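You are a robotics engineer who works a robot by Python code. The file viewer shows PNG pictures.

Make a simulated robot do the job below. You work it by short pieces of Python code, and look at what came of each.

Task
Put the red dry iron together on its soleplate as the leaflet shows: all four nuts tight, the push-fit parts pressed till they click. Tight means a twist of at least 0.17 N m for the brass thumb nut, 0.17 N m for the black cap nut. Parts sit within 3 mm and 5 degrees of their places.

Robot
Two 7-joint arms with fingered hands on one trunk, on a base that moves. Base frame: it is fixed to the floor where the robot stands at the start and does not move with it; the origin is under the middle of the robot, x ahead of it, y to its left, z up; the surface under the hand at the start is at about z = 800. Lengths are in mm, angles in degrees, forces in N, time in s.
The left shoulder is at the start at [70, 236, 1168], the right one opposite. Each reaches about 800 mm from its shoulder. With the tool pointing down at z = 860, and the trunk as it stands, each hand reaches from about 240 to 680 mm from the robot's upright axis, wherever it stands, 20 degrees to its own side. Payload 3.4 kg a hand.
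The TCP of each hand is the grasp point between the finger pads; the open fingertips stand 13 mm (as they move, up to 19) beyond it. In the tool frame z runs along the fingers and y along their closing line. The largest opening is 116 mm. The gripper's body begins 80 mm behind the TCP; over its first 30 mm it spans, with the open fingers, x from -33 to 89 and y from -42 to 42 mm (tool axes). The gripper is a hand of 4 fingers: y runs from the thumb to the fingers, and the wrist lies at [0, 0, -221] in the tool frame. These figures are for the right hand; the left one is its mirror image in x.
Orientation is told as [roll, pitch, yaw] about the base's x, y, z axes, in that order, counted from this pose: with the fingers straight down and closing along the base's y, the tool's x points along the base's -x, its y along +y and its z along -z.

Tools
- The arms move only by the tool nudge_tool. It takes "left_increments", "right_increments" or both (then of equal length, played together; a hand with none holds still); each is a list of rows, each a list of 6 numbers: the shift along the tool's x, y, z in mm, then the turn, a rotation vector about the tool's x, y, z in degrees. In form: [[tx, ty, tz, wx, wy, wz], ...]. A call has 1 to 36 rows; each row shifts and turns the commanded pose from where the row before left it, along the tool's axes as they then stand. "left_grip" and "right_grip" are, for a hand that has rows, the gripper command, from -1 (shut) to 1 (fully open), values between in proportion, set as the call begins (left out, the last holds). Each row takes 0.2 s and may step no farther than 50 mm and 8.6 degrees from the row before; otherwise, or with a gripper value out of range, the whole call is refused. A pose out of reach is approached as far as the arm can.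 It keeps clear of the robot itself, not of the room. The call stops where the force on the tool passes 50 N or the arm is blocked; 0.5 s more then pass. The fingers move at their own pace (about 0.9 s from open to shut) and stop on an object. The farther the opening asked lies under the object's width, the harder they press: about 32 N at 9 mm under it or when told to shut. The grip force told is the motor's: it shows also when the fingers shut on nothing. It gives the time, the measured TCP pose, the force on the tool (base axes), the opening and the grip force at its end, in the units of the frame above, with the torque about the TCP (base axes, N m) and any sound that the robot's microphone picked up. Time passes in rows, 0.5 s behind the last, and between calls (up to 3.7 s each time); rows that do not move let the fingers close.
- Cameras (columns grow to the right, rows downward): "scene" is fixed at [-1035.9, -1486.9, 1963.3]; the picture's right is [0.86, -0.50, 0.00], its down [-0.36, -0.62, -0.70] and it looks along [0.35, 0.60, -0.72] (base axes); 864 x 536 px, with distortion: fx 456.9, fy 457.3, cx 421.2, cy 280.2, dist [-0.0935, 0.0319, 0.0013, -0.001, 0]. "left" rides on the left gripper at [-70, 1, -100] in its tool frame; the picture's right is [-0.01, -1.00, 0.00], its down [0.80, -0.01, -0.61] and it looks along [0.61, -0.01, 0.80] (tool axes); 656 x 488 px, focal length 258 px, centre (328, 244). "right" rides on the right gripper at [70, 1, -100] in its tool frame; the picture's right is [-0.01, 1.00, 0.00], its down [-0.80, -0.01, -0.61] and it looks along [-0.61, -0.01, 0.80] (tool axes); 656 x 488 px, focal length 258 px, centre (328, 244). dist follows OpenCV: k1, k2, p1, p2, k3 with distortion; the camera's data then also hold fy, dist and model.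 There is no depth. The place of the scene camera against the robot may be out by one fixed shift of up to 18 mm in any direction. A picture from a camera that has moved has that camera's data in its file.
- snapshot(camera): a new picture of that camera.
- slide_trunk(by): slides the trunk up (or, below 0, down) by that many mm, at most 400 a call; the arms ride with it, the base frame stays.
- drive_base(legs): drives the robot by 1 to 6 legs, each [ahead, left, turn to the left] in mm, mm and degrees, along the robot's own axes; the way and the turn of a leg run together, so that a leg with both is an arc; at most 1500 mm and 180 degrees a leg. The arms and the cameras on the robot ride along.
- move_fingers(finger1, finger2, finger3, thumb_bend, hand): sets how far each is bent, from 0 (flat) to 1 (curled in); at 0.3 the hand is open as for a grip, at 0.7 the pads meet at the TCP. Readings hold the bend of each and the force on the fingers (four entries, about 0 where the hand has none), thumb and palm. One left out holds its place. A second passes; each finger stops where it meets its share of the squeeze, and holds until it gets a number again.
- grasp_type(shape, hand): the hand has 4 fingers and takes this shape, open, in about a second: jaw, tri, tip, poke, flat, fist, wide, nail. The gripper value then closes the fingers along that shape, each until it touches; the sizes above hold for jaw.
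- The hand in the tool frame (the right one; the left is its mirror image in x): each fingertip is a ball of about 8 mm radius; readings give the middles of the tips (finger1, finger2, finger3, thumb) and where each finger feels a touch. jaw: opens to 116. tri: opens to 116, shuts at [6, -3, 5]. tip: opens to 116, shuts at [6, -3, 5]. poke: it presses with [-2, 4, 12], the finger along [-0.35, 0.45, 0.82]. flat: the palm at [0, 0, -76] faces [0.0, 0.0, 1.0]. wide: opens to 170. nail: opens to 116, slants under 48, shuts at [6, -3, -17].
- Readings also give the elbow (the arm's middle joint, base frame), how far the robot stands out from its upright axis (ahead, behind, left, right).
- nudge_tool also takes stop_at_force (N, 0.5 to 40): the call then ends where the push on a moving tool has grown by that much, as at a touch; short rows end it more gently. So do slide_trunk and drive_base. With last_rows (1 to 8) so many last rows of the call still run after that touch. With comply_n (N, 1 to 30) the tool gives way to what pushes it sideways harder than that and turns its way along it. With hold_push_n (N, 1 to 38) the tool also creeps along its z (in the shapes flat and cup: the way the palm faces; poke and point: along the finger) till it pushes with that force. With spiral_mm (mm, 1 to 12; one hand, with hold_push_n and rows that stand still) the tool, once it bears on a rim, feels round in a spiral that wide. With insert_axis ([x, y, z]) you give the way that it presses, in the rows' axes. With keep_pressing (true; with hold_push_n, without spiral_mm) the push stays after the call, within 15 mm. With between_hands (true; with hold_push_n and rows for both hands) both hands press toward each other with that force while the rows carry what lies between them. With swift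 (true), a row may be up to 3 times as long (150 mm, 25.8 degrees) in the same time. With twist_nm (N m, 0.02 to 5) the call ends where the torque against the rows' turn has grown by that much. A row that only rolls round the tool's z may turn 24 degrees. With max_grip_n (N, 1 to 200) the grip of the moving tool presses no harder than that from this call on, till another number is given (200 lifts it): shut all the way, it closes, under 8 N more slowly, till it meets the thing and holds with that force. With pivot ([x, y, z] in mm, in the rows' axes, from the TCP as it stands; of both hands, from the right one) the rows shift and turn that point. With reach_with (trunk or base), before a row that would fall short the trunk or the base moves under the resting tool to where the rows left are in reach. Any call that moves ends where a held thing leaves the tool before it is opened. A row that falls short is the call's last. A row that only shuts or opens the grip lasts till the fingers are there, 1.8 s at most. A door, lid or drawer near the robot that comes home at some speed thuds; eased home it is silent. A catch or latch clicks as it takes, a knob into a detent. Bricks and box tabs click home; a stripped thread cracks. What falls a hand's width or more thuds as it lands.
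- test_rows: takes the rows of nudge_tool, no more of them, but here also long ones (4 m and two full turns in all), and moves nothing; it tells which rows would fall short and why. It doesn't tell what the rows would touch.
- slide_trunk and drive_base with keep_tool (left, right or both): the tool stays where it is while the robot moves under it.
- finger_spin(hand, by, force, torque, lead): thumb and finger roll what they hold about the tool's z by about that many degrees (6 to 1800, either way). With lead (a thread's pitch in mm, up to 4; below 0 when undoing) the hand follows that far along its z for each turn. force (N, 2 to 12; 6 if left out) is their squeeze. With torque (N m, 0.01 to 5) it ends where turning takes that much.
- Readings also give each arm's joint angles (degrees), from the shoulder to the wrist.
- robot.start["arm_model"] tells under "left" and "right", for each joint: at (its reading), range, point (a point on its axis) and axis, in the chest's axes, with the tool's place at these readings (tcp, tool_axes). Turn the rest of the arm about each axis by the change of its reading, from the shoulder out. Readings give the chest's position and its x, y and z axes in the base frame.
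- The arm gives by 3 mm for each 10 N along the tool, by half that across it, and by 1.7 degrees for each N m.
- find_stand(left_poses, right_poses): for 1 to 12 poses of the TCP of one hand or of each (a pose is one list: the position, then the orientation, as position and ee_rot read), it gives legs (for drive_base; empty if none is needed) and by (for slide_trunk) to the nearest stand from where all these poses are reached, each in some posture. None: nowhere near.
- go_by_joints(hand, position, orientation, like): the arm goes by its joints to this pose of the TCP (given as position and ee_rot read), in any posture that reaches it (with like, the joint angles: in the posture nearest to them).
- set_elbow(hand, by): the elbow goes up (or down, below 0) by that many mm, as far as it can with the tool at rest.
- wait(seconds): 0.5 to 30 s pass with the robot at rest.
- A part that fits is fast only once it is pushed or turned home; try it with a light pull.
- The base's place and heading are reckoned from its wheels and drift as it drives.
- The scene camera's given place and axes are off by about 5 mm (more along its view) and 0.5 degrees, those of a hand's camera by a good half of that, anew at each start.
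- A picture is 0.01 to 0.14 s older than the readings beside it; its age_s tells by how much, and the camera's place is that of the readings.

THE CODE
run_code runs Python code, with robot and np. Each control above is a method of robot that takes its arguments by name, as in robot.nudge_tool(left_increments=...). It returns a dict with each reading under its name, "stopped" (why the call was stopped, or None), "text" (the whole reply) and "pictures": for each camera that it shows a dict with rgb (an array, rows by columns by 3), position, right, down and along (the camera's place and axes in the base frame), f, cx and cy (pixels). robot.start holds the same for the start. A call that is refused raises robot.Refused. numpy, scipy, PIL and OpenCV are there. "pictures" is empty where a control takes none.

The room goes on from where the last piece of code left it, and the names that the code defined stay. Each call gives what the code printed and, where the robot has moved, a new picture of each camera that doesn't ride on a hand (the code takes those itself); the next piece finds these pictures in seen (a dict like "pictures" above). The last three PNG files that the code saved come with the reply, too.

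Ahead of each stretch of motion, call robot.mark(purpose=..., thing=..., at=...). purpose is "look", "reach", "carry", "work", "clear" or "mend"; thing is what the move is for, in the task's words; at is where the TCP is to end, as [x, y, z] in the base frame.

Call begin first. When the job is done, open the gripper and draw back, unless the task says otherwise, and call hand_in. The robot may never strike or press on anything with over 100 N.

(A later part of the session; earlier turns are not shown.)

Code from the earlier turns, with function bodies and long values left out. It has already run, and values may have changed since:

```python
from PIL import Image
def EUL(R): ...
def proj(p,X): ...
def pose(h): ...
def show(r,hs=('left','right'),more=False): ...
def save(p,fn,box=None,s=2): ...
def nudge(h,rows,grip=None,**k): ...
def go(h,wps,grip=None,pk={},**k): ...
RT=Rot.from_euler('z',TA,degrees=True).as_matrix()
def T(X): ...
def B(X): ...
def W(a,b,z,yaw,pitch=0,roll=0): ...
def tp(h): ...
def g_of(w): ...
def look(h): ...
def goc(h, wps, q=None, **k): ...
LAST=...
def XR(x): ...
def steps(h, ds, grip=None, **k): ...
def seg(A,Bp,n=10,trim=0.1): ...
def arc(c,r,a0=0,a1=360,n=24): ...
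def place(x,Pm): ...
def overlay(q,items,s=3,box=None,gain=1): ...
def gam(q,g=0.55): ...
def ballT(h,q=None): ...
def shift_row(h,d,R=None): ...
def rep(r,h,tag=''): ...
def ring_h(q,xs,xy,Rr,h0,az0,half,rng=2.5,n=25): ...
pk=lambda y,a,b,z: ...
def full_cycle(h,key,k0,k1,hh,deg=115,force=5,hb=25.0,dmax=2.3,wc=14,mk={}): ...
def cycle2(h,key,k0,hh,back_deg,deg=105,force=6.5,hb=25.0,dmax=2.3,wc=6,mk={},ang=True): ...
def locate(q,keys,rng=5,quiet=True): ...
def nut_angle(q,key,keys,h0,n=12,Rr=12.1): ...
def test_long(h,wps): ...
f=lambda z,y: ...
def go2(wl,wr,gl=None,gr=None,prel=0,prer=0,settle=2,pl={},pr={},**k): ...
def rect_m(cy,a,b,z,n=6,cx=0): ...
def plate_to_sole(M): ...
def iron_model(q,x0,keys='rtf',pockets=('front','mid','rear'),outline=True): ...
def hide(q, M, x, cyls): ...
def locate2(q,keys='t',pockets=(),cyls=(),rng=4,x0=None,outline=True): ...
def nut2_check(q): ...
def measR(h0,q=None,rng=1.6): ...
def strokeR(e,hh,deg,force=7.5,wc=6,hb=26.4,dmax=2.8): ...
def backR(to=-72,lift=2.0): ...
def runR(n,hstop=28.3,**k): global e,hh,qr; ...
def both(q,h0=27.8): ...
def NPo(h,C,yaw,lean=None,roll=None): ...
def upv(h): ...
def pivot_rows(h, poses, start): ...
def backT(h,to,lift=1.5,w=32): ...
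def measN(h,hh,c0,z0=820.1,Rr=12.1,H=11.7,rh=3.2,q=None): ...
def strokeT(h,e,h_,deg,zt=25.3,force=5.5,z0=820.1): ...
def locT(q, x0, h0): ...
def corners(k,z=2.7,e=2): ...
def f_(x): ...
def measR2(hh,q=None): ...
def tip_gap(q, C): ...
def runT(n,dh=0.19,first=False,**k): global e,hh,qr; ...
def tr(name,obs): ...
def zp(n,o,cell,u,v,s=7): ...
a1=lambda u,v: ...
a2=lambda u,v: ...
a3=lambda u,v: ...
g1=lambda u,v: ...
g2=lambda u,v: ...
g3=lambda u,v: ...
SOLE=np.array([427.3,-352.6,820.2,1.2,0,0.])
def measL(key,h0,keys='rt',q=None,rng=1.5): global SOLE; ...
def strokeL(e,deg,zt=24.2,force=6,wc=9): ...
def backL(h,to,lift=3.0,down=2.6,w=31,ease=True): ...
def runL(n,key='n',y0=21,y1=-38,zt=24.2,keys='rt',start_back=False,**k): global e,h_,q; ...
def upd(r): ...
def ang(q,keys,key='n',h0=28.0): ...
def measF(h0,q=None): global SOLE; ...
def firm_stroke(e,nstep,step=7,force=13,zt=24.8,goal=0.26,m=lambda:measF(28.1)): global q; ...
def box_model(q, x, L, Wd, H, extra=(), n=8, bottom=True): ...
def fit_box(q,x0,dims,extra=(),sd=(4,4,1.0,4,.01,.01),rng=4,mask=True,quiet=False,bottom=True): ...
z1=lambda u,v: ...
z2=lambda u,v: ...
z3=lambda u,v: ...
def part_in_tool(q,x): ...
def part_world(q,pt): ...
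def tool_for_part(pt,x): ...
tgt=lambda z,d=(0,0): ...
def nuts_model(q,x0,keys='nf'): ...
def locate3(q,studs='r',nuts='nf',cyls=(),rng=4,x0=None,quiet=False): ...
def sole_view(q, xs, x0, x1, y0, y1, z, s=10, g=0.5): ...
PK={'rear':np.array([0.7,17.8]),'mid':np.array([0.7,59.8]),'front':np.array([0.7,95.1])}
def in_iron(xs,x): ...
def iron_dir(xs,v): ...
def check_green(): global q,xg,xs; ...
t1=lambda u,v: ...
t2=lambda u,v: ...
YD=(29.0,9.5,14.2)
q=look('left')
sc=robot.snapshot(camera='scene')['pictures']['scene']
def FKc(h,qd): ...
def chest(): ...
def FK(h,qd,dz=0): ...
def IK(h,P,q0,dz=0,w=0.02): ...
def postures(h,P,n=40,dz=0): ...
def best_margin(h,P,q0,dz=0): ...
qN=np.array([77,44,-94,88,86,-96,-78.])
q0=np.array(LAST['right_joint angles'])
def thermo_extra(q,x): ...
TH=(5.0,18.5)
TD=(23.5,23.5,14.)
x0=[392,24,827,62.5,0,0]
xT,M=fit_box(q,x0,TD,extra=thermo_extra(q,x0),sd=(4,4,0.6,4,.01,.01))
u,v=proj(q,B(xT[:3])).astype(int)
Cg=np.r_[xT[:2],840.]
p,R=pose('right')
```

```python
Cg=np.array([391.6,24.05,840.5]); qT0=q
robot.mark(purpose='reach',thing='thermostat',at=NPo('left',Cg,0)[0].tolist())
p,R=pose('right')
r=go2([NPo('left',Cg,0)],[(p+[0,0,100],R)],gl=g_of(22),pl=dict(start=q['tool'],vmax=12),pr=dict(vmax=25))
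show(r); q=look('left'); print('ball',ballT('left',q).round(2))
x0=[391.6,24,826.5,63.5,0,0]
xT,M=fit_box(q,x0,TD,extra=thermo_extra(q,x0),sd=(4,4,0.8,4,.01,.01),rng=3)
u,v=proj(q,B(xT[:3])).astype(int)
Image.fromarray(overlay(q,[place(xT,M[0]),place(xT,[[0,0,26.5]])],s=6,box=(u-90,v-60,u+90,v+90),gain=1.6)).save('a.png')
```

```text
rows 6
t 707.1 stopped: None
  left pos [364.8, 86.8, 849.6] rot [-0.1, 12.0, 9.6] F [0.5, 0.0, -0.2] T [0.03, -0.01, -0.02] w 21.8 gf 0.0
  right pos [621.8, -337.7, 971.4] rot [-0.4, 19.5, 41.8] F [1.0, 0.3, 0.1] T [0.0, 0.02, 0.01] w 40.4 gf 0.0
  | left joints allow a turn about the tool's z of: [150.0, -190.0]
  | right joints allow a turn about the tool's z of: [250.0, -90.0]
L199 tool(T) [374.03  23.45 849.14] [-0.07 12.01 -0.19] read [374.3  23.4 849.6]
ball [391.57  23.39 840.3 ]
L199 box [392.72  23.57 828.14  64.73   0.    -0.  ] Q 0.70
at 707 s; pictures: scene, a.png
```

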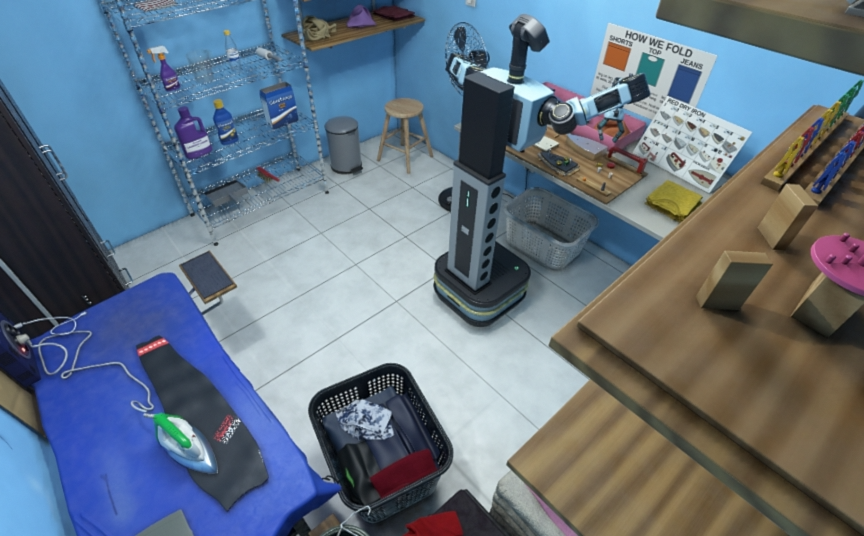

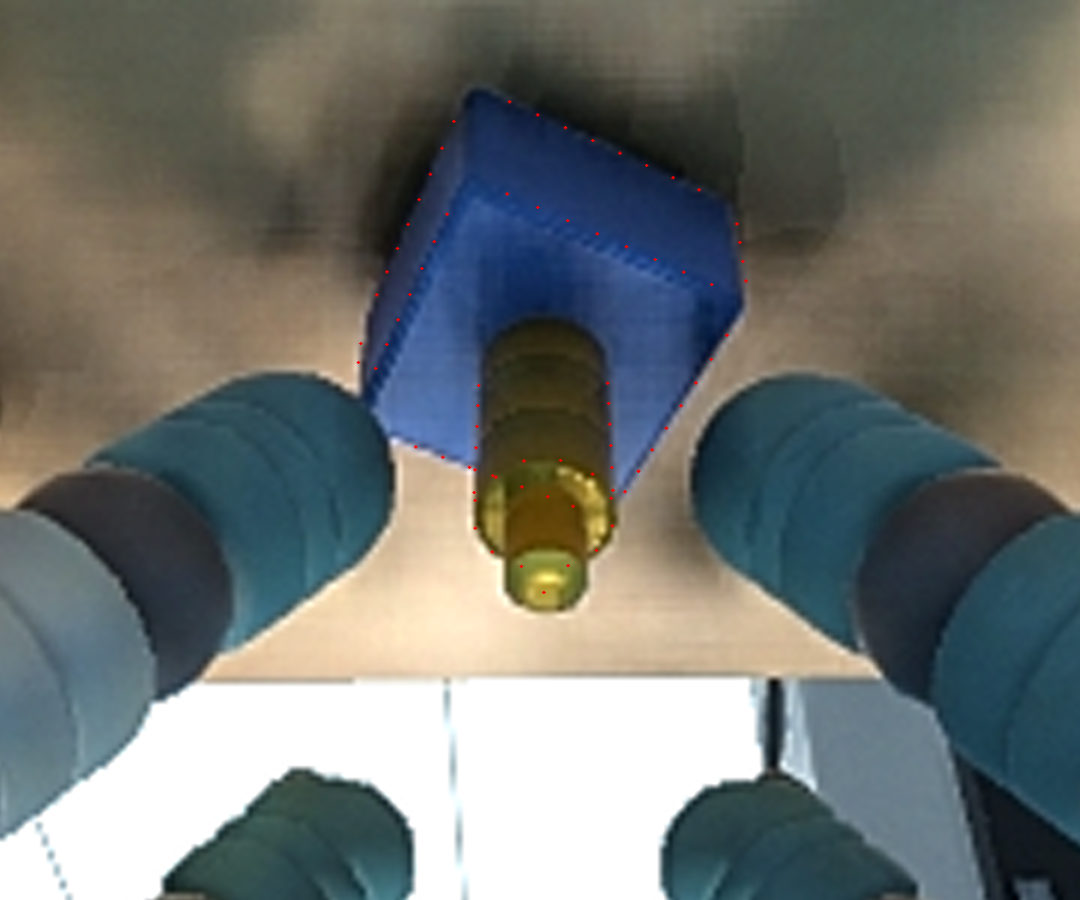

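```python
robot.mark(purpose='reach',thing='thermostat',at=NPo('left',[392.2,23.7,840.3],0)[0].tolist())
r=nudge('left',[shift_row('left',[0.6,0.2,0])]+[[0]*6]*5,g_of(2),max_grip_n=7); rep(r,'left','pinch')
q=look('left'); qa=q
xT2,M=fit_box(q,[392.2,23.6,827.3,64,0,0],TD,extra=thermo_extra(q,xT),sd=(3,3,0.3,4,2,2),rng=2)
u,v=proj(q,B(xT2[:3])).astype(int)
Image.fromarray(overlay(q,[place(xT2,M[0]),place(xT2,[[0,0,26.5]])],s=6,box=(u-90,v-60,u+90,v+90),gain=1.6)).save('a.png'); print(r['left_fingertips'])
```

```text
pinch yaw -0 stop None | F [-0.9  0.2  0.4] tq -0.013 w 4.0 ff [6.6, 0.0, 0.1, 0.0, 6.4, 0.0] touch [[-19.5, 6.2, 3.8], None, None, [-18.9, -3.8, 4.3]] []
L200 tool(T) [374.16  23.5  849.35] [-0.13 12.02 -0.1 ] read [374.5  24.2 848.1]
L200 box [391.16  24.8  827.12  64.48  -0.66  -2.11] Q 0.85
[[-19.0, 11.8, 4.2], [18.5, 5.5, 4.6], [18.6, -6.7, 3.6], [-18.1, -10.3, 4.1]]
at 709 s; pictures: scene, a.png
```

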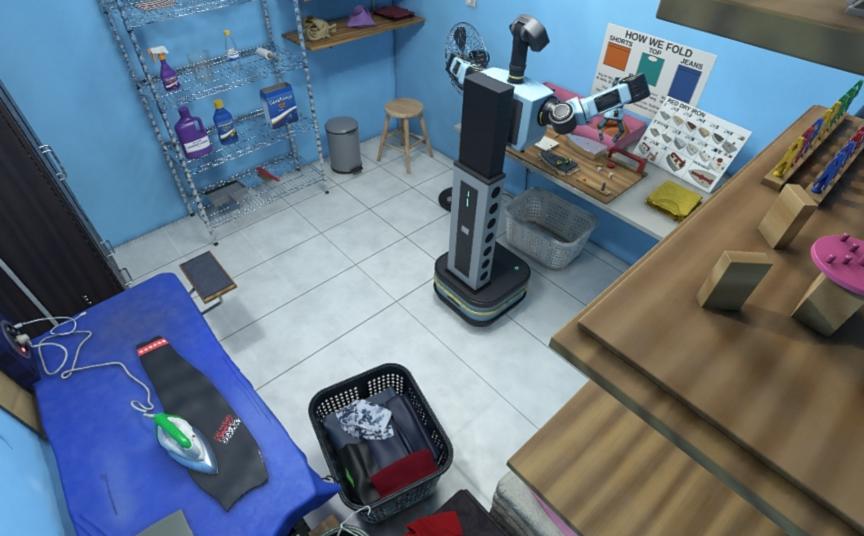

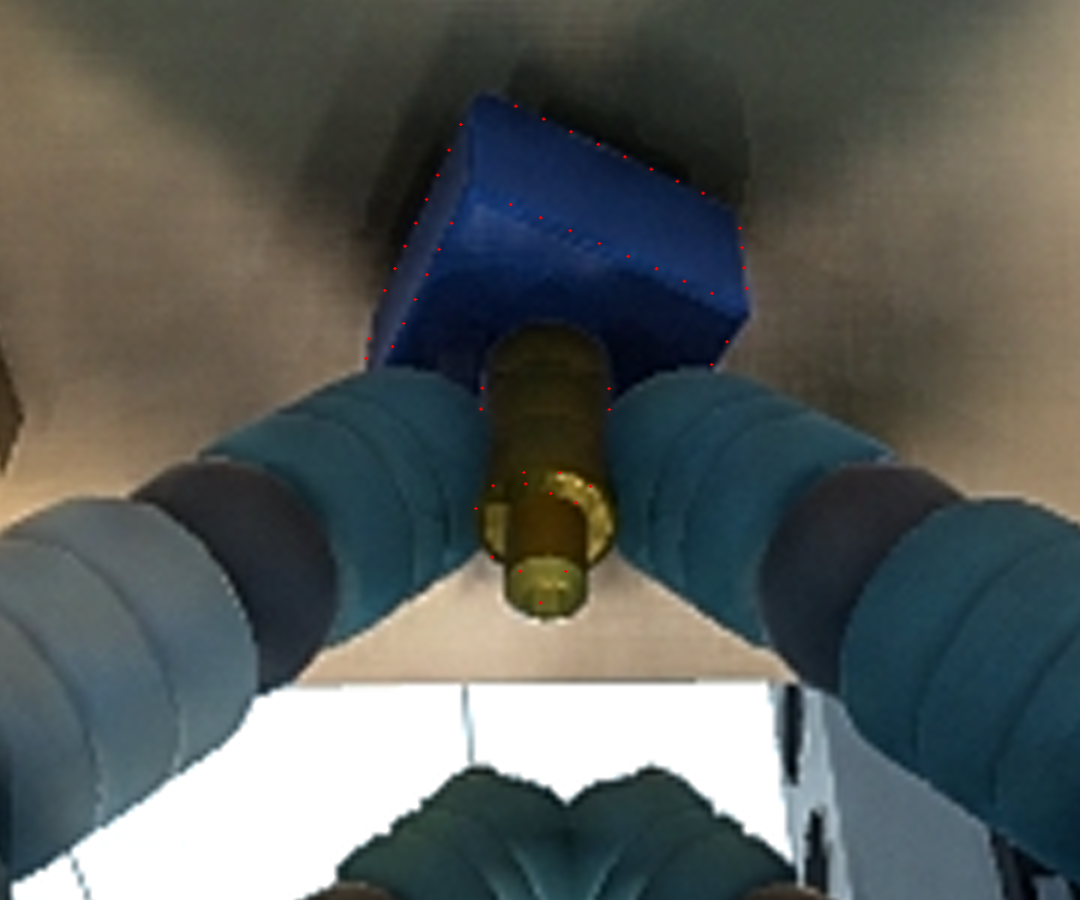

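```python
print(PK)
PM=T(place(SOLE,[0.7,59.8,16.]))
print(PM)
Ch=np.r_[PM[:2],PM[2]+27+14]
robot.mark(purpose='carry',thing='thermostat',at=NPo('left',np.r_[PM[:2],PM[2]+27],26.8)[0].tolist())
wps=[NPo('left',[394,20,905],2),NPo('left',[415,-120,922],14),NPo('left',[426,-285,922],26),NPo('left',np.r_[Ch[:2],900],26.8),NPo('left',Ch,26.8)]
r=goc('left',wps,q,pk=dict(vmax=30,blend=18,settle=2)); rep(r,'left','hover')
q=look('left'); save(gam(q,0.7),'l.png',s=2)
xs,Ms=locate3(q,studs='rt',nuts='nf')
```

```text
{'rear': array([ 0.7, 17.8]), 'mid': array([ 0.7, 59.8]), 'front': array([ 0.7, 95.1])}
[ 427.07461713 -295.19563992  836.38415334]
hover yaw 27 stop None | F [-0.3 -0.5 -0.3] tq 0.015 w 4.0 ff [6.5, 0.1, 0.1, 0.0, 6.4, 0.0] touch [[-18.4, 5.4, 3.6], None, None, [-19.1, -3.9, 3.9]] []
L201 tool(T) [ 411.95 -302.45  883.97] [ 0.24 11.77 26.74] read [ 409.5 -301.9  884.5]
L201 iron [ 427.04 -354.37  820.2     1.  ] Q 0.78
at 714 s; pictures: scene, l.png
```

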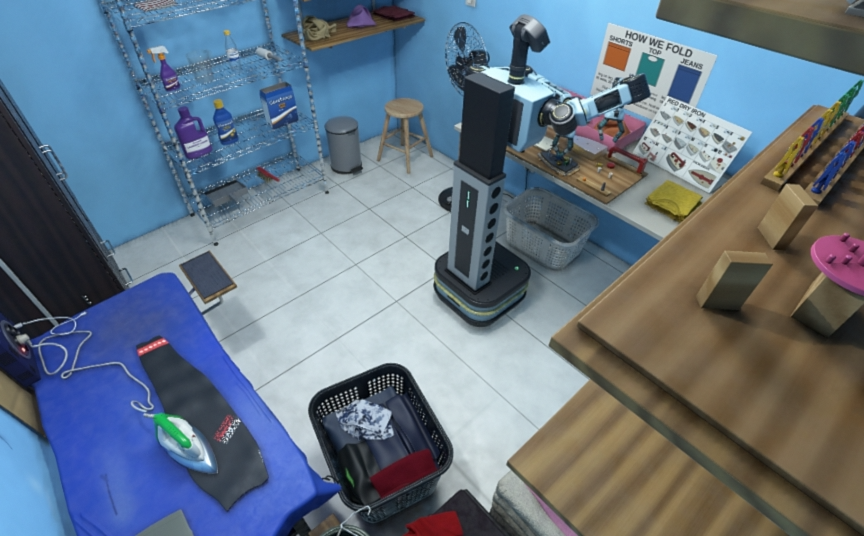

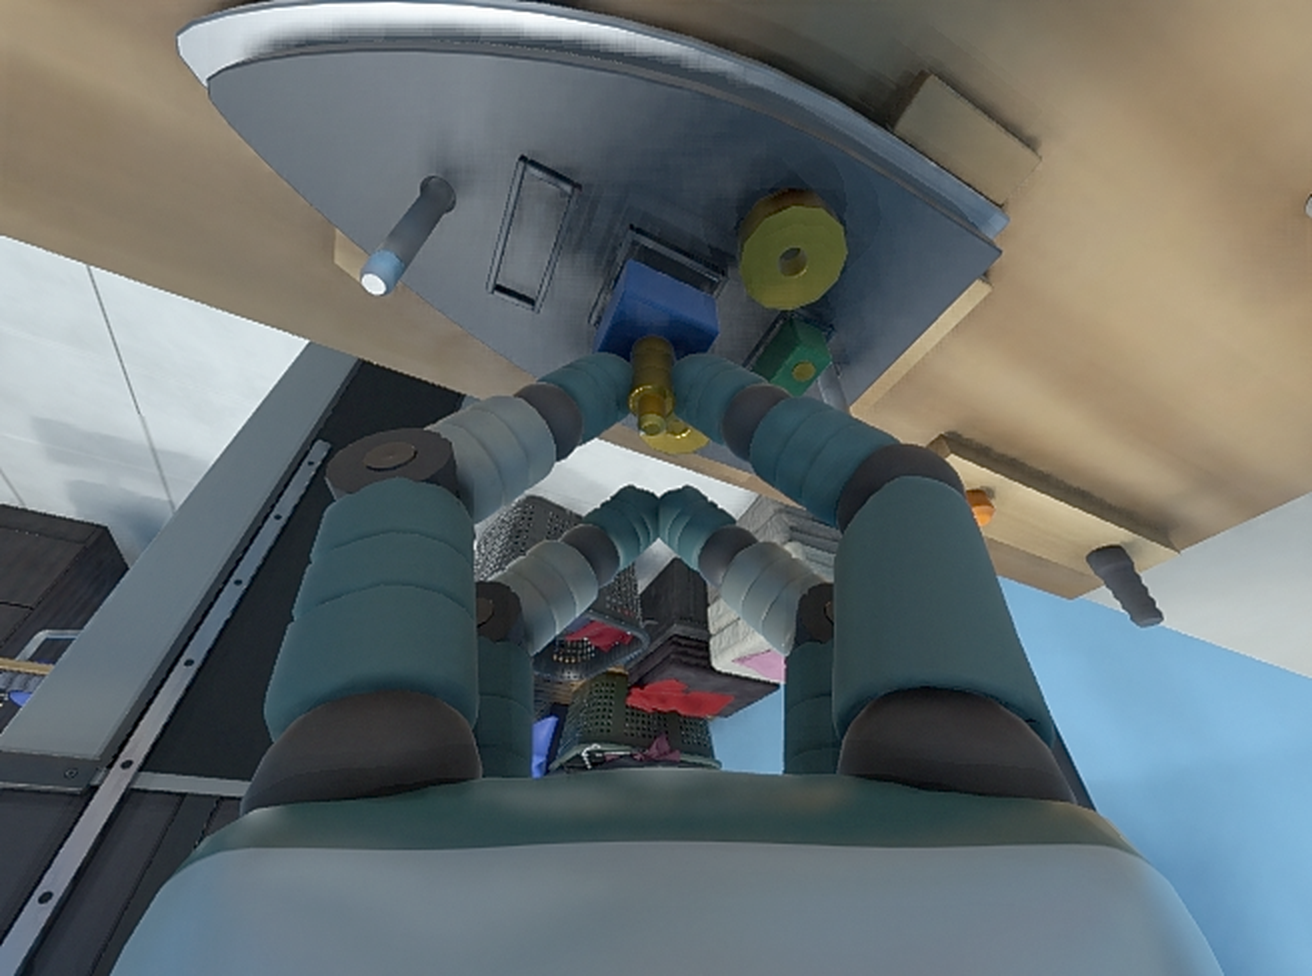

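```python
ptT=part_in_tool(qa,np.array([391.9,24.3,827.3,64.4,0,0]))
x0=part_world(q,ptT); print(x0.round(2))
xh,M=fit_box(q,x0,TD,extra=thermo_extra(q,x0),sd=(3,3,0.3,3,1.5,1.5),rng=2)
print('top in iron',in_iron(xs,xh).round(2),'bottom',in_iron(xs,T(place(xh,[0,0,-14.]))).round(2))
sq=lambda c,hx,hy,z:np.vstack([np.linspace(a,b,9) for a,b in zip([[c[0]-hx,c[1]-hy,z],[c[0]+hx,c[1]-hy,z],[c[0]+hx,c[1]+hy,z],[c[0]-hx,c[1]+hy,z]],[[c[0]+hx,c[1]-hy,z],[c[0]+hx,c[1]+hy,z],[c[0]-hx,c[1]+hy,z],[c[0]-hx,c[1]-hy,z]])])
u,v=proj(q,B(xh[:3])).astype(int)
Image.fromarray(overlay(q,[place(xh,M[0]),place(xs,sq(PK['mid'],12.5,12.5,17.7)),place(xs,sq(PK['front'],15.5,5.5,17.7))],s=7,box=(u-95,v-100,u+70,v+60),gain=1.6)).save('a.png')
Image.fromarray(sole_view(q,xs,-30,30,35,110,17.7,s=12,g=0.7)).save('b.png')
```

```text
[ 427.45 -293.59  862.     91.17    0.43   -0.06]
L201 box [ 427.08 -293.19  862.04   92.11    0.5    -2.35] Q 0.83
top in iron [ 1.11 61.17 41.84] bottom [ 1.68 61.28 27.85]
at 714 s; pictures: a.png, b.png
```

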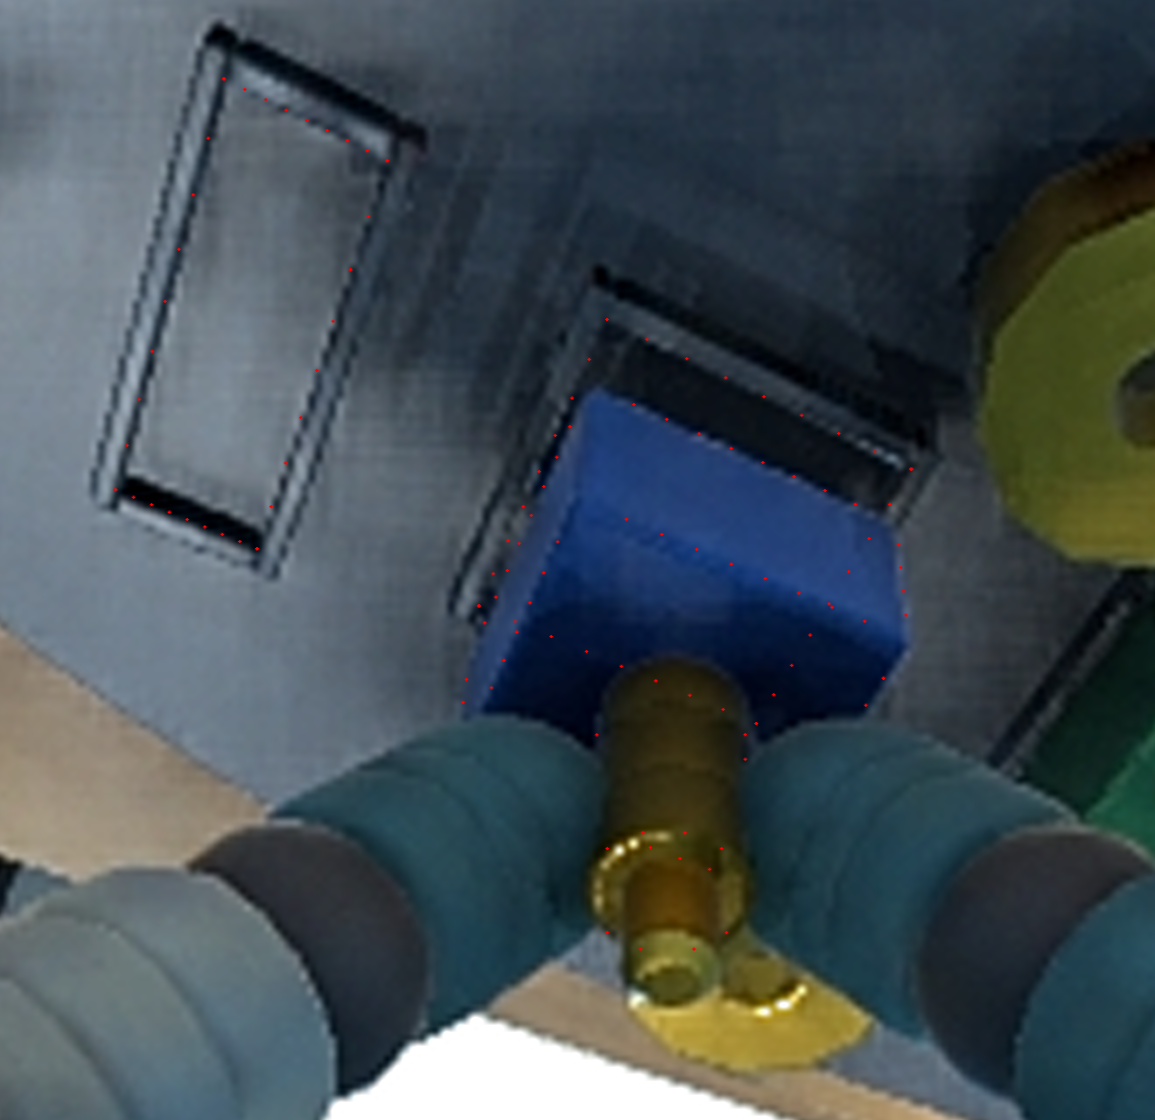

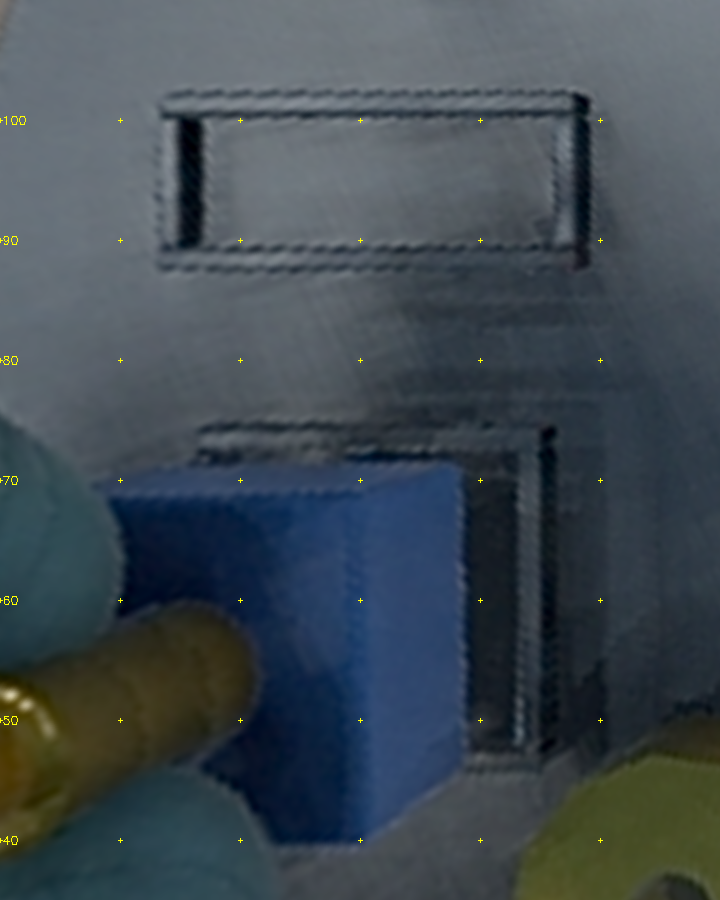

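```python
d=iron_dir(xs,[-0.7,-1.25,-7.0])
r=steps('left',[d*0.5,d*0.5,[0,0,0],[0,0,0]]); rep(r,'left')
ptT=part_in_tool(q,xh)
q=look('left'); xs,Ms=locate3(q,studs='t',nuts='f',x0=xs)
x0=part_world(q,ptT); xh,M=fit_box(q,x0,TD,extra=thermo_extra(q,x0),sd=(3,3,0.3,3,1.5,1.5),rng=2)
print('top in iron',in_iron(xs,xh).round(2),'bottom',in_iron(xs,T(place(xh,[0,0,-14.]))).round(2))
u,v=proj(q,B(xh[:3])).astype(int)
Image.fromarray(overlay(q,[place(xh,M[0]),place(xs,sq([0.7,60],12.5,12.5,17.7)),place(xs,sq(PK['front'],15.5,5.5,17.7))],s=7,box=(u-95,v-100,u+70,v+60),gain=1.6)).save('a.png')
```

```text
yaw 27 stop None | F [-0.5  0.1  0. ] tq 0.025 w 4.0 ff [6.4, 0.0, 0.0, 0.0, 6.5, 0.1] touch [[-18.8, 5.6, 3.2], None, None, [-18.9, -3.9, 4.1]] []
L202 tool(T) [ 412.03 -303.2   876.76] [ 0.27 11.76 26.56] read [ 411.2 -304.6  877.8]
L202 iron [ 427.2  -354.34  819.69    0.88] Q 0.77
L202 box [ 427.15 -293.98  854.85   91.83    0.41   -2.83] Q 0.76
top in iron [ 0.87 60.36 35.16] bottom [ 1.57 60.45 21.18]
at 715 s; pictures: scene, a.png
```

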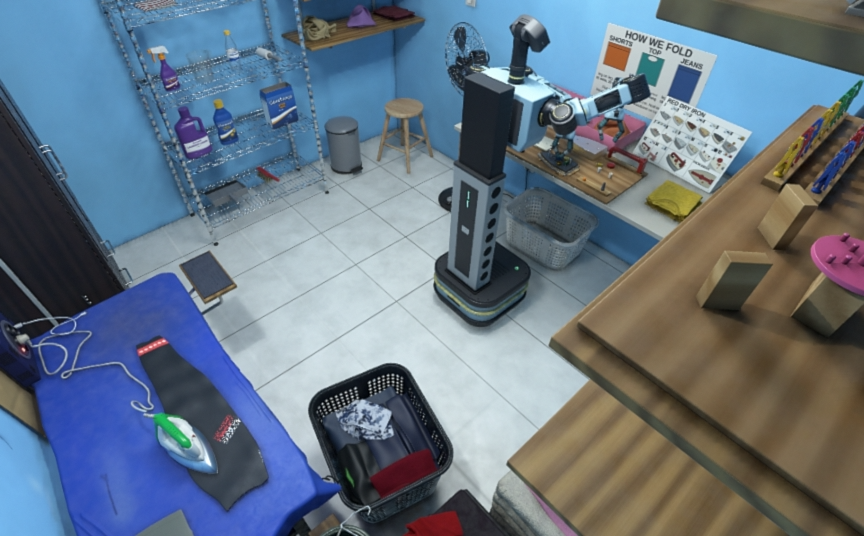

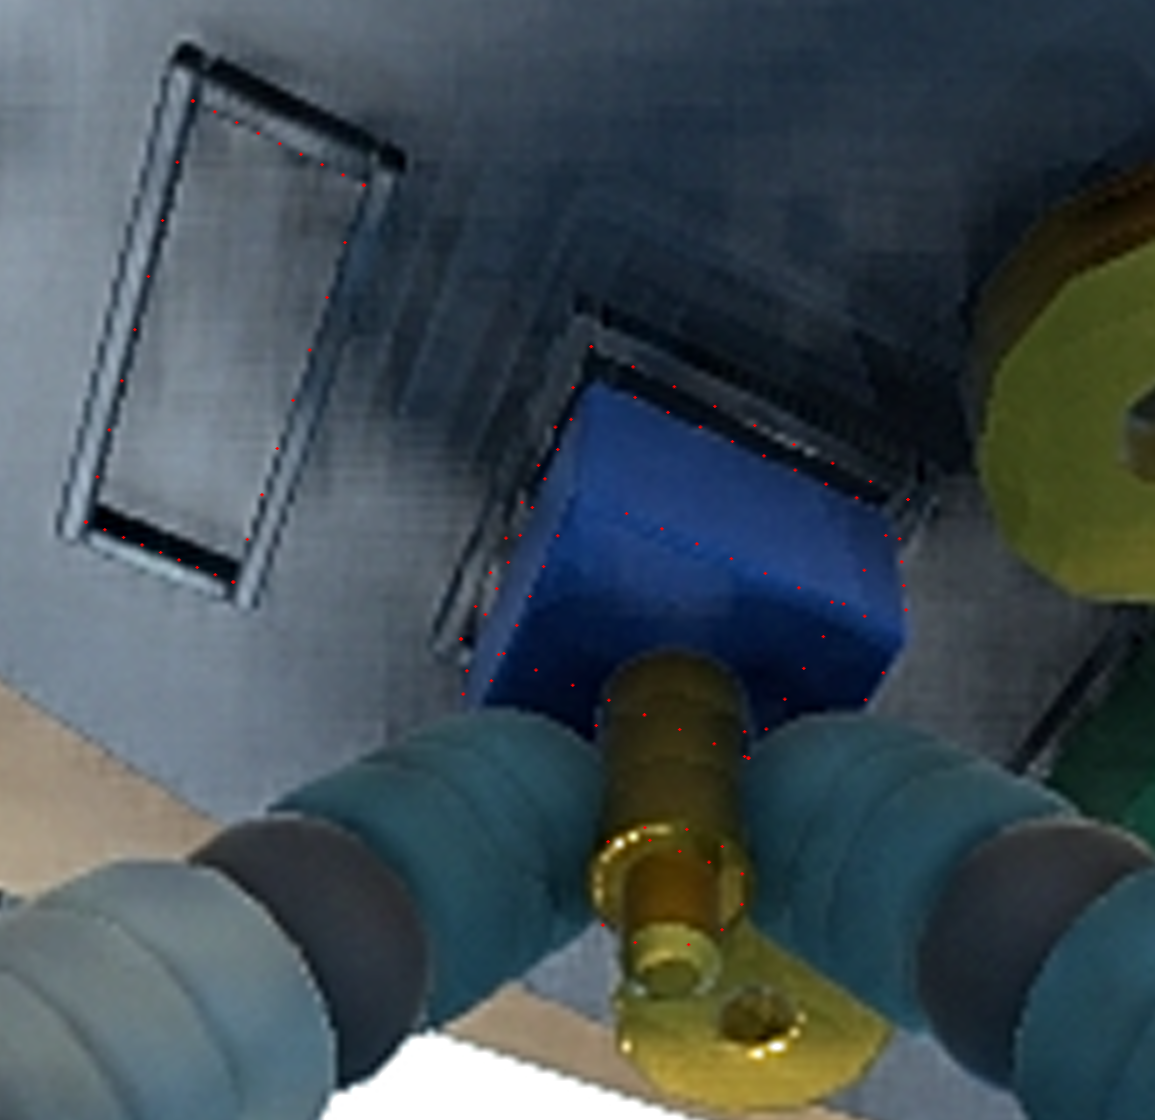

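```python
robot.mark(purpose='work',thing='thermostat',at=(pose('left')[0]+[0,0,-7]).tolist())
d=iron_dir(xs,[-0.5,-0.4,-2.0])
r=steps('left',[d]+[[0,0,-1.]]*7,stop_at_force=5); rep(r,'left','press')
ptT=part_in_tool(q,xh)
q=look('left'); xs,Ms=locate3(q,studs='t',nuts='f',x0=xs)
x0=part_world(q,ptT); xh,M=fit_box(q,x0,TD,extra=thermo_extra(q,x0),sd=(3,3,0.6,3,1.5,1.5),rng=2)
print('top in iron',in_iron(xs,xh).round(2),'bottom',in_iron(xs,T(place(xh,[0,0,-14.]))).round(2))
u,v=proj(q,B(xh[:3])).astype(int)
Image.fromarray(overlay(q,[place(xh,M[0])],s=7,box=(u-95,v-100,u+70,v+60),gain=1.8)).save('a.png')
```

```text
|| heard: snap
press yaw 27 stop None | F [-0.1 -0.1  3.5] tq 0.020 w 4.5 ff [7.6, 0.1, 0.1, 0.1, 6.9, 0.0] touch [[-19.0, 5.9, 4.1], None, None, [-18.8, -4.1, 3.8]] ['heard: snap']
L203 tool(T) [ 411.82 -303.61  870.57] [ 0.32 11.58 26.68] read [ 410.6 -305.7  869.6]
L203 iron [ 427.95 -354.09  821.09    1.03] Q 0.75
L203 box [ 426.25 -294.35  848.86   92.18    1.08   -3.19] Q 0.63
top in iron [-0.63 59.76 27.78] bottom [ 0.15 60.01 13.8 ]
at 717 s; pictures: scene, a.png
```

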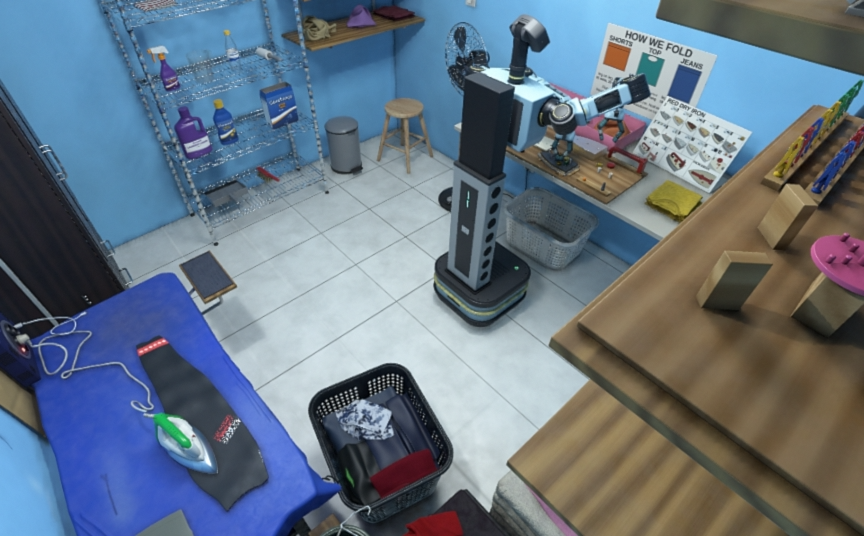

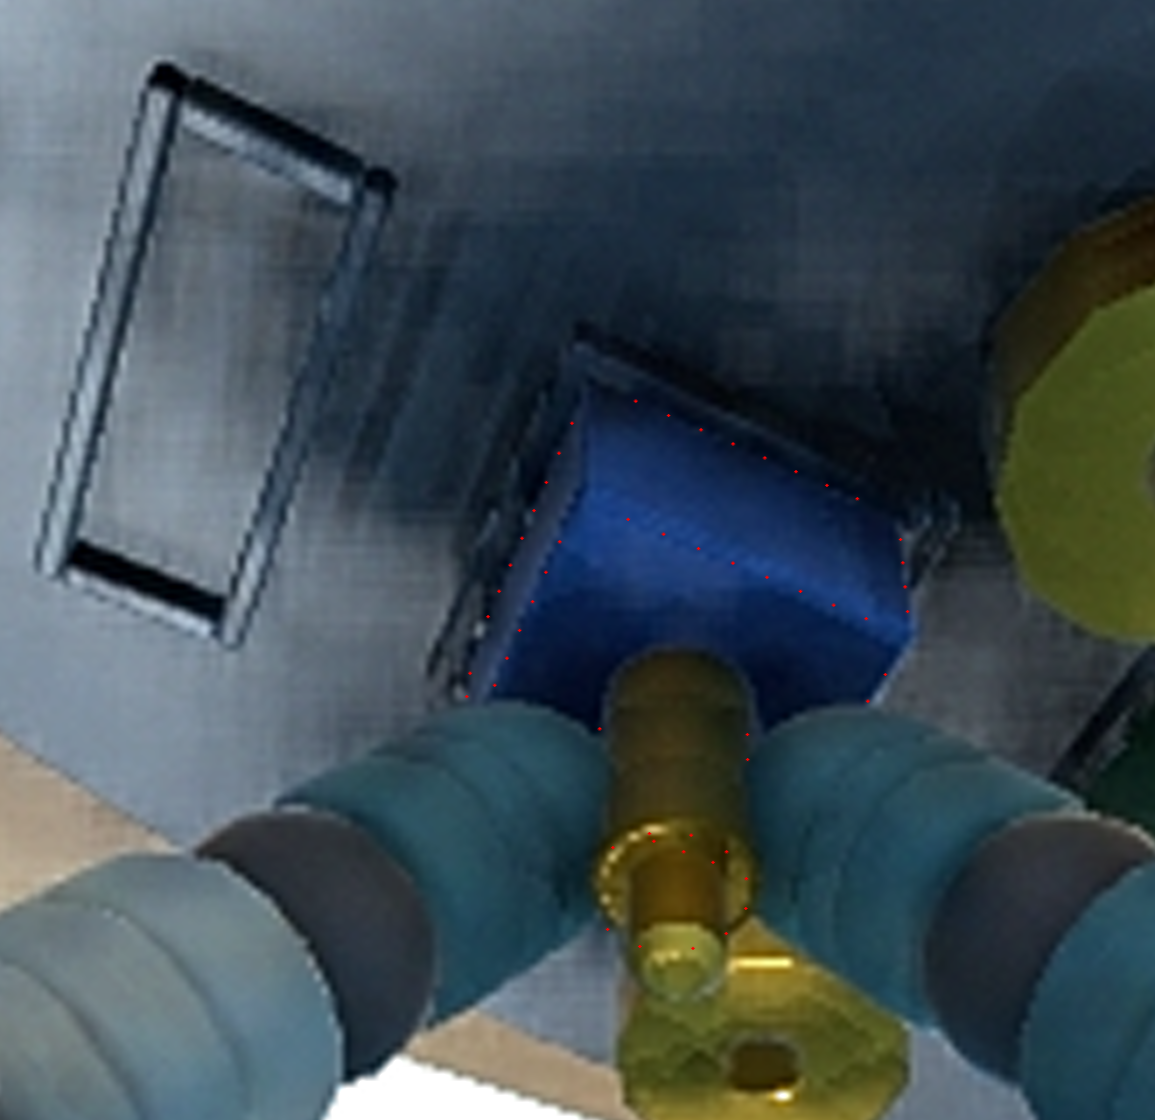

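```python
r=steps('left',[[0,0,1.0],[0,0,1.0],[0,0,0.7],[0,0,0],[0,0,0],[0,0,0]]); rep(r,'left','pull'); print(tp('left'))
```

```text
pull yaw 27 stop None | F [-1.2  1.4  0. ] tq -0.012 w 4.4 ff [7.5, 0.0, 0.1, 0.0, 6.3, 0.1] touch [[-19.2, 5.9, 4.3], None, None, [-19.2, -4.3, 4.6]] []
(array([ 411.16978876, -303.91983287,  870.7       ]), array([ 0.3, 11.7, 26.7]))
at 718 s; pictures: scene
```

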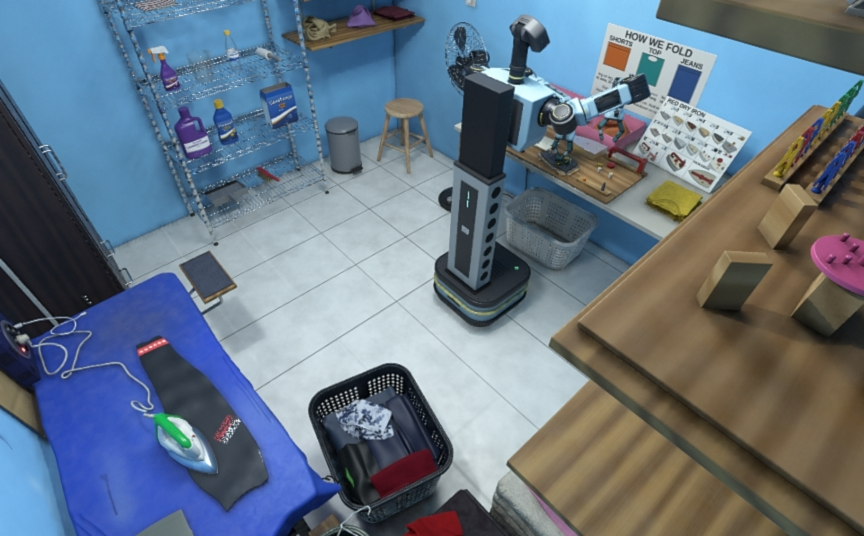

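```python
r=steps('left',[[0,0,1.0],[0,0,1.0],[0,0,0],[0,0,0],[0,0,0]]); rep(r,'left','pull'); print(tp('left'))
```

```text
pull yaw 27 stop None | F [-0.6  1.8 -3.7] tq -0.013 w 4.0 ff [6.7, 0.1, 0.1, 0.0, 5.3, 0.0] touch [[-18.5, 6.7, 3.4], None, None, [-19.1, -3.9, 4.3]] []
(array([ 411.05064211, -304.6096184 ,  871.        ]), array([ 0.3, 11.8, 26.8]))
at 719 s; pictures: scene
```

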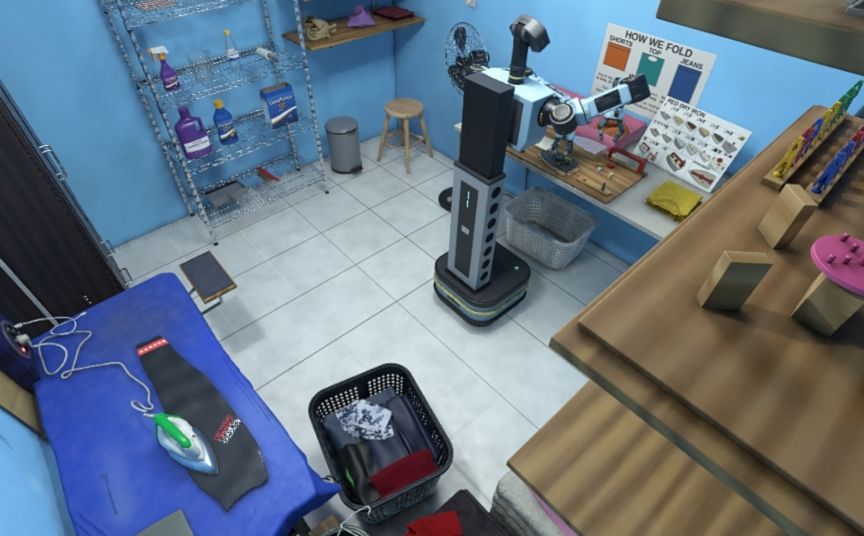

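```python
Pp=W(517,10,950,-89)
robot.mark(purpose='clear',thing='thermostat',at=Pp[0].tolist())
r=nudge('left',[shift_row('left',[0,0,-1.2]),[0]*6],g_of(24)); rep(r,'left','open')
c=ballT('left')
r=go('left',[NPo('left',c+[0,0,45],27)],pk=dict(vmax=18)); rep(r,'left','up')
q=look('left'); save(gam(q,0.7),'l.png',s=2); xs,Ms=locate3(q,studs='rt',nuts='nf'); qIron=q
r=go('left',[NPo('left',[440,-250,935],15),Pp],grip=g_of(100),pk=dict(settle=1)); show(r,('left',),True)
```

```text
open yaw 27 stop None | F [-0.8 -0.7 -0.2] tq -0.006 w 25.1 ff [0.0, 0.0, 0.1, 0.0, 0.0, 0.0] touch None []
up yaw 27 stop None | F [0.  0.  0.3] tq -0.040 w 25.2 ff [0.0, 0.0, 0.0, 0.0, 0.1, 0.0] touch None []
L204 tool(T) [ 412.07 -304.72  917.58] [ 0.1  12.16 27.1 ] read [ 410.7 -305.8  917.1]
L204 iron [ 428.05 -354.25  821.39    0.94] Q 0.86
t 725.9 stopped: None
  left pos [507.1, 99.8, 949.5] rot [-0.2, -0.1, -79.2] F [-0.7, -0.2, -0.5] T [0.02, 0.02, -0.05] w 99.3 gf 0.0
    tips [[-19.4, 58.8, 5.2], [18.7, 58.0, 4.8], [18.6, -57.8, 4.0], [-18.5, -57.5, 3.8]] ff [0.0, 0.0, 0.0, 0.0, 0.0, 0.0] q [87.3, 57.3, -86.4, 120.8, -90.5, 91.8, -115.5]
  | left joints allow a turn about the tool's z of: [50.0, -280.0]
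at 726 s; pictures: scene, l.png
```

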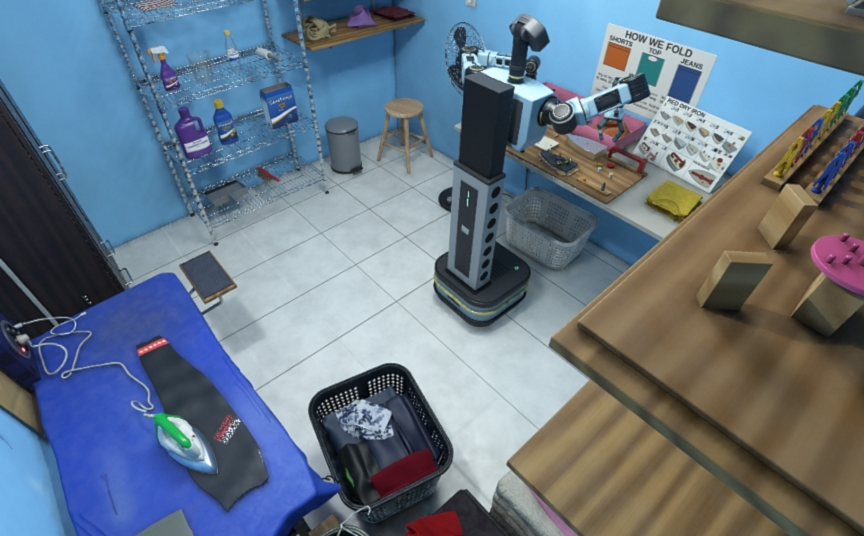

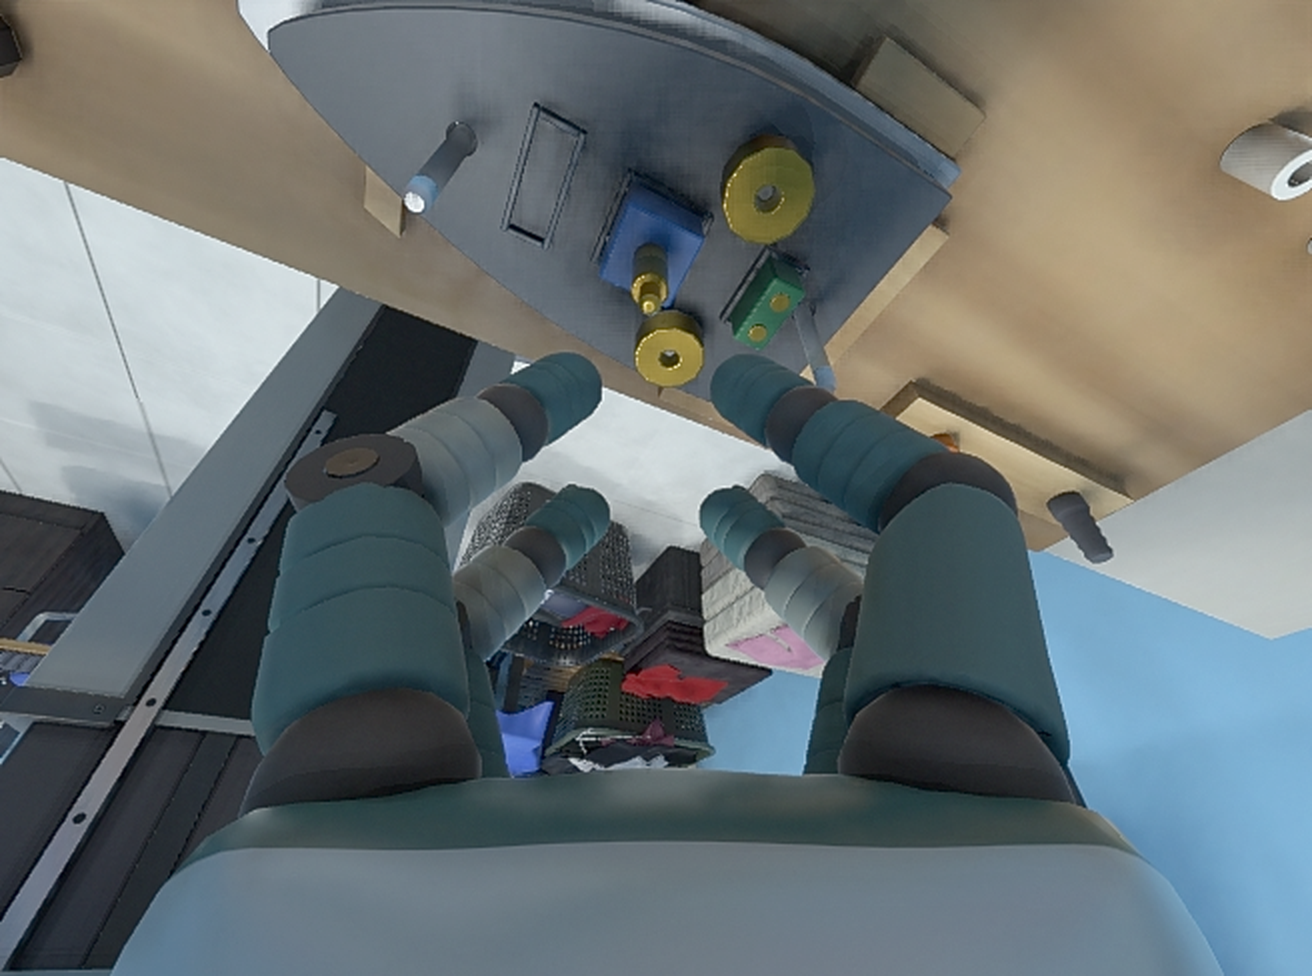

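```python
p,R=pose('right'); Pt=(p+[0,0,-8],R)
qb,e,m=best_margin('right',Pt,qN); print(qb.round(0),e,m)
robot.mark(purpose='mend',thing='yellow block',at=Pt[0].tolist())
try:
    r=upd(robot.go_by_joints(hand='right',position=Pt[0].tolist(),orientation=LAST['right_ee_rot'],like=qb.round(1).tolist())); show(r,more=True)
except robot.Refused as e: print('refused',e)
```

```text
[ 113.   44. -120.   94.  110.  -95.  -78.] 0.0038457589349742264 19.95351892477501
t 730.3 stopped: None
  left pos [508.6, 98.7, 949.5] rot [-0.2, -0.1, -79.2] F [0.2, -0.3, -0.1] T [-0.02, -0.03, 0.0] w 99.3 gf 0.1
    tips [[-19.4, 58.8, 5.2], [18.7, 58.0, 4.8], [18.6, -57.8, 4.0], [-18.5, -57.5, 3.8]] ff [0.0, 0.0, 0.1, 0.1, 0.0, 0.0] q [87.0, 57.1, -86.3, 120.8, -90.7, 91.8, -115.3]
  right pos [622.9, -336.1, 964.0] rot [-0.4, 19.5, 41.8] F [-1.1, 0.6, -0.1] T [-0.02, 0.05, -0.01] w 40.4 gf 0.0
    tips [[18.9, 28.2, 4.7], [-18.6, 27.8, 4.2], [-19.1, -28.1, 4.5], [19.4, -27.5, 4.6]] ff [0.1, 0.0, 0.0, 0.0, 0.0, 0.0] q [111.0, 44.5, -116.9, 94.9, 108.2, -96.4, -76.9]
at 730 s; pictures: scene
```

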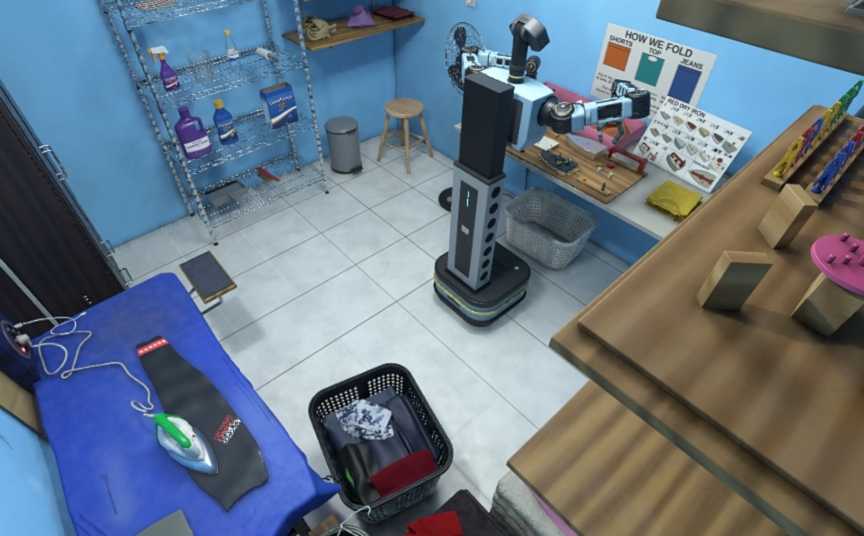

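```python
qh=look('right'); save(qh,'r.png',s=2)
Cy=np.array([571.3,-426,824.5])
robot.mark(purpose='reach',thing='yellow block',at=NPo('right',Cy,32.6)[0].tolist())
r=goc('right',[NPo('right',Cy+[0,0,18],32.6)],qh,grip=g_of(37),pk=dict(vmax=30,settle=2)); rep(r,'right'); print(r['right_joint angles'])
qr=look('right'); print('ball',ballT('right',qr).round(2))
xy,M=fit_box(qr,[571.3,-426,827.5,-57.4,0,0],YD)
u,v=proj(qr,B(xy[:3])).astype(int)
Image.fromarray(overlay(qr,[place(xy,M[0])],s=6,box=(u-100,v-90,u+100,v+70),gain=1.2)).save('a.png')
```

```text
R205 tool(T) [ 554.49 -438.04  964.21] [-0.31 19.6  31.92] read [ 556.6 -437.2  964. ]
 yaw 32 stop None | F [0.4 0.  0.3] tq 0.003 w 36.4 ff [0.0, 0.1, 0.0, 0.1, 0.1, 0.1] touch None []
[98.0, 40.2, -120.5, 89.5, 101.4, -84.4, -77.6]
R206 tool(T) [ 558.01 -434.59  851.55] [-0.1  20.11 32.51] read [ 558.4 -435.8  852.7]
ball [ 571.61 -425.93  840.32]
R206 box [ 569.75 -427.85  829.32  -57.92    0.     -0.  ] Q 0.84
at 732 s; pictures: scene, r.png, a.png
```

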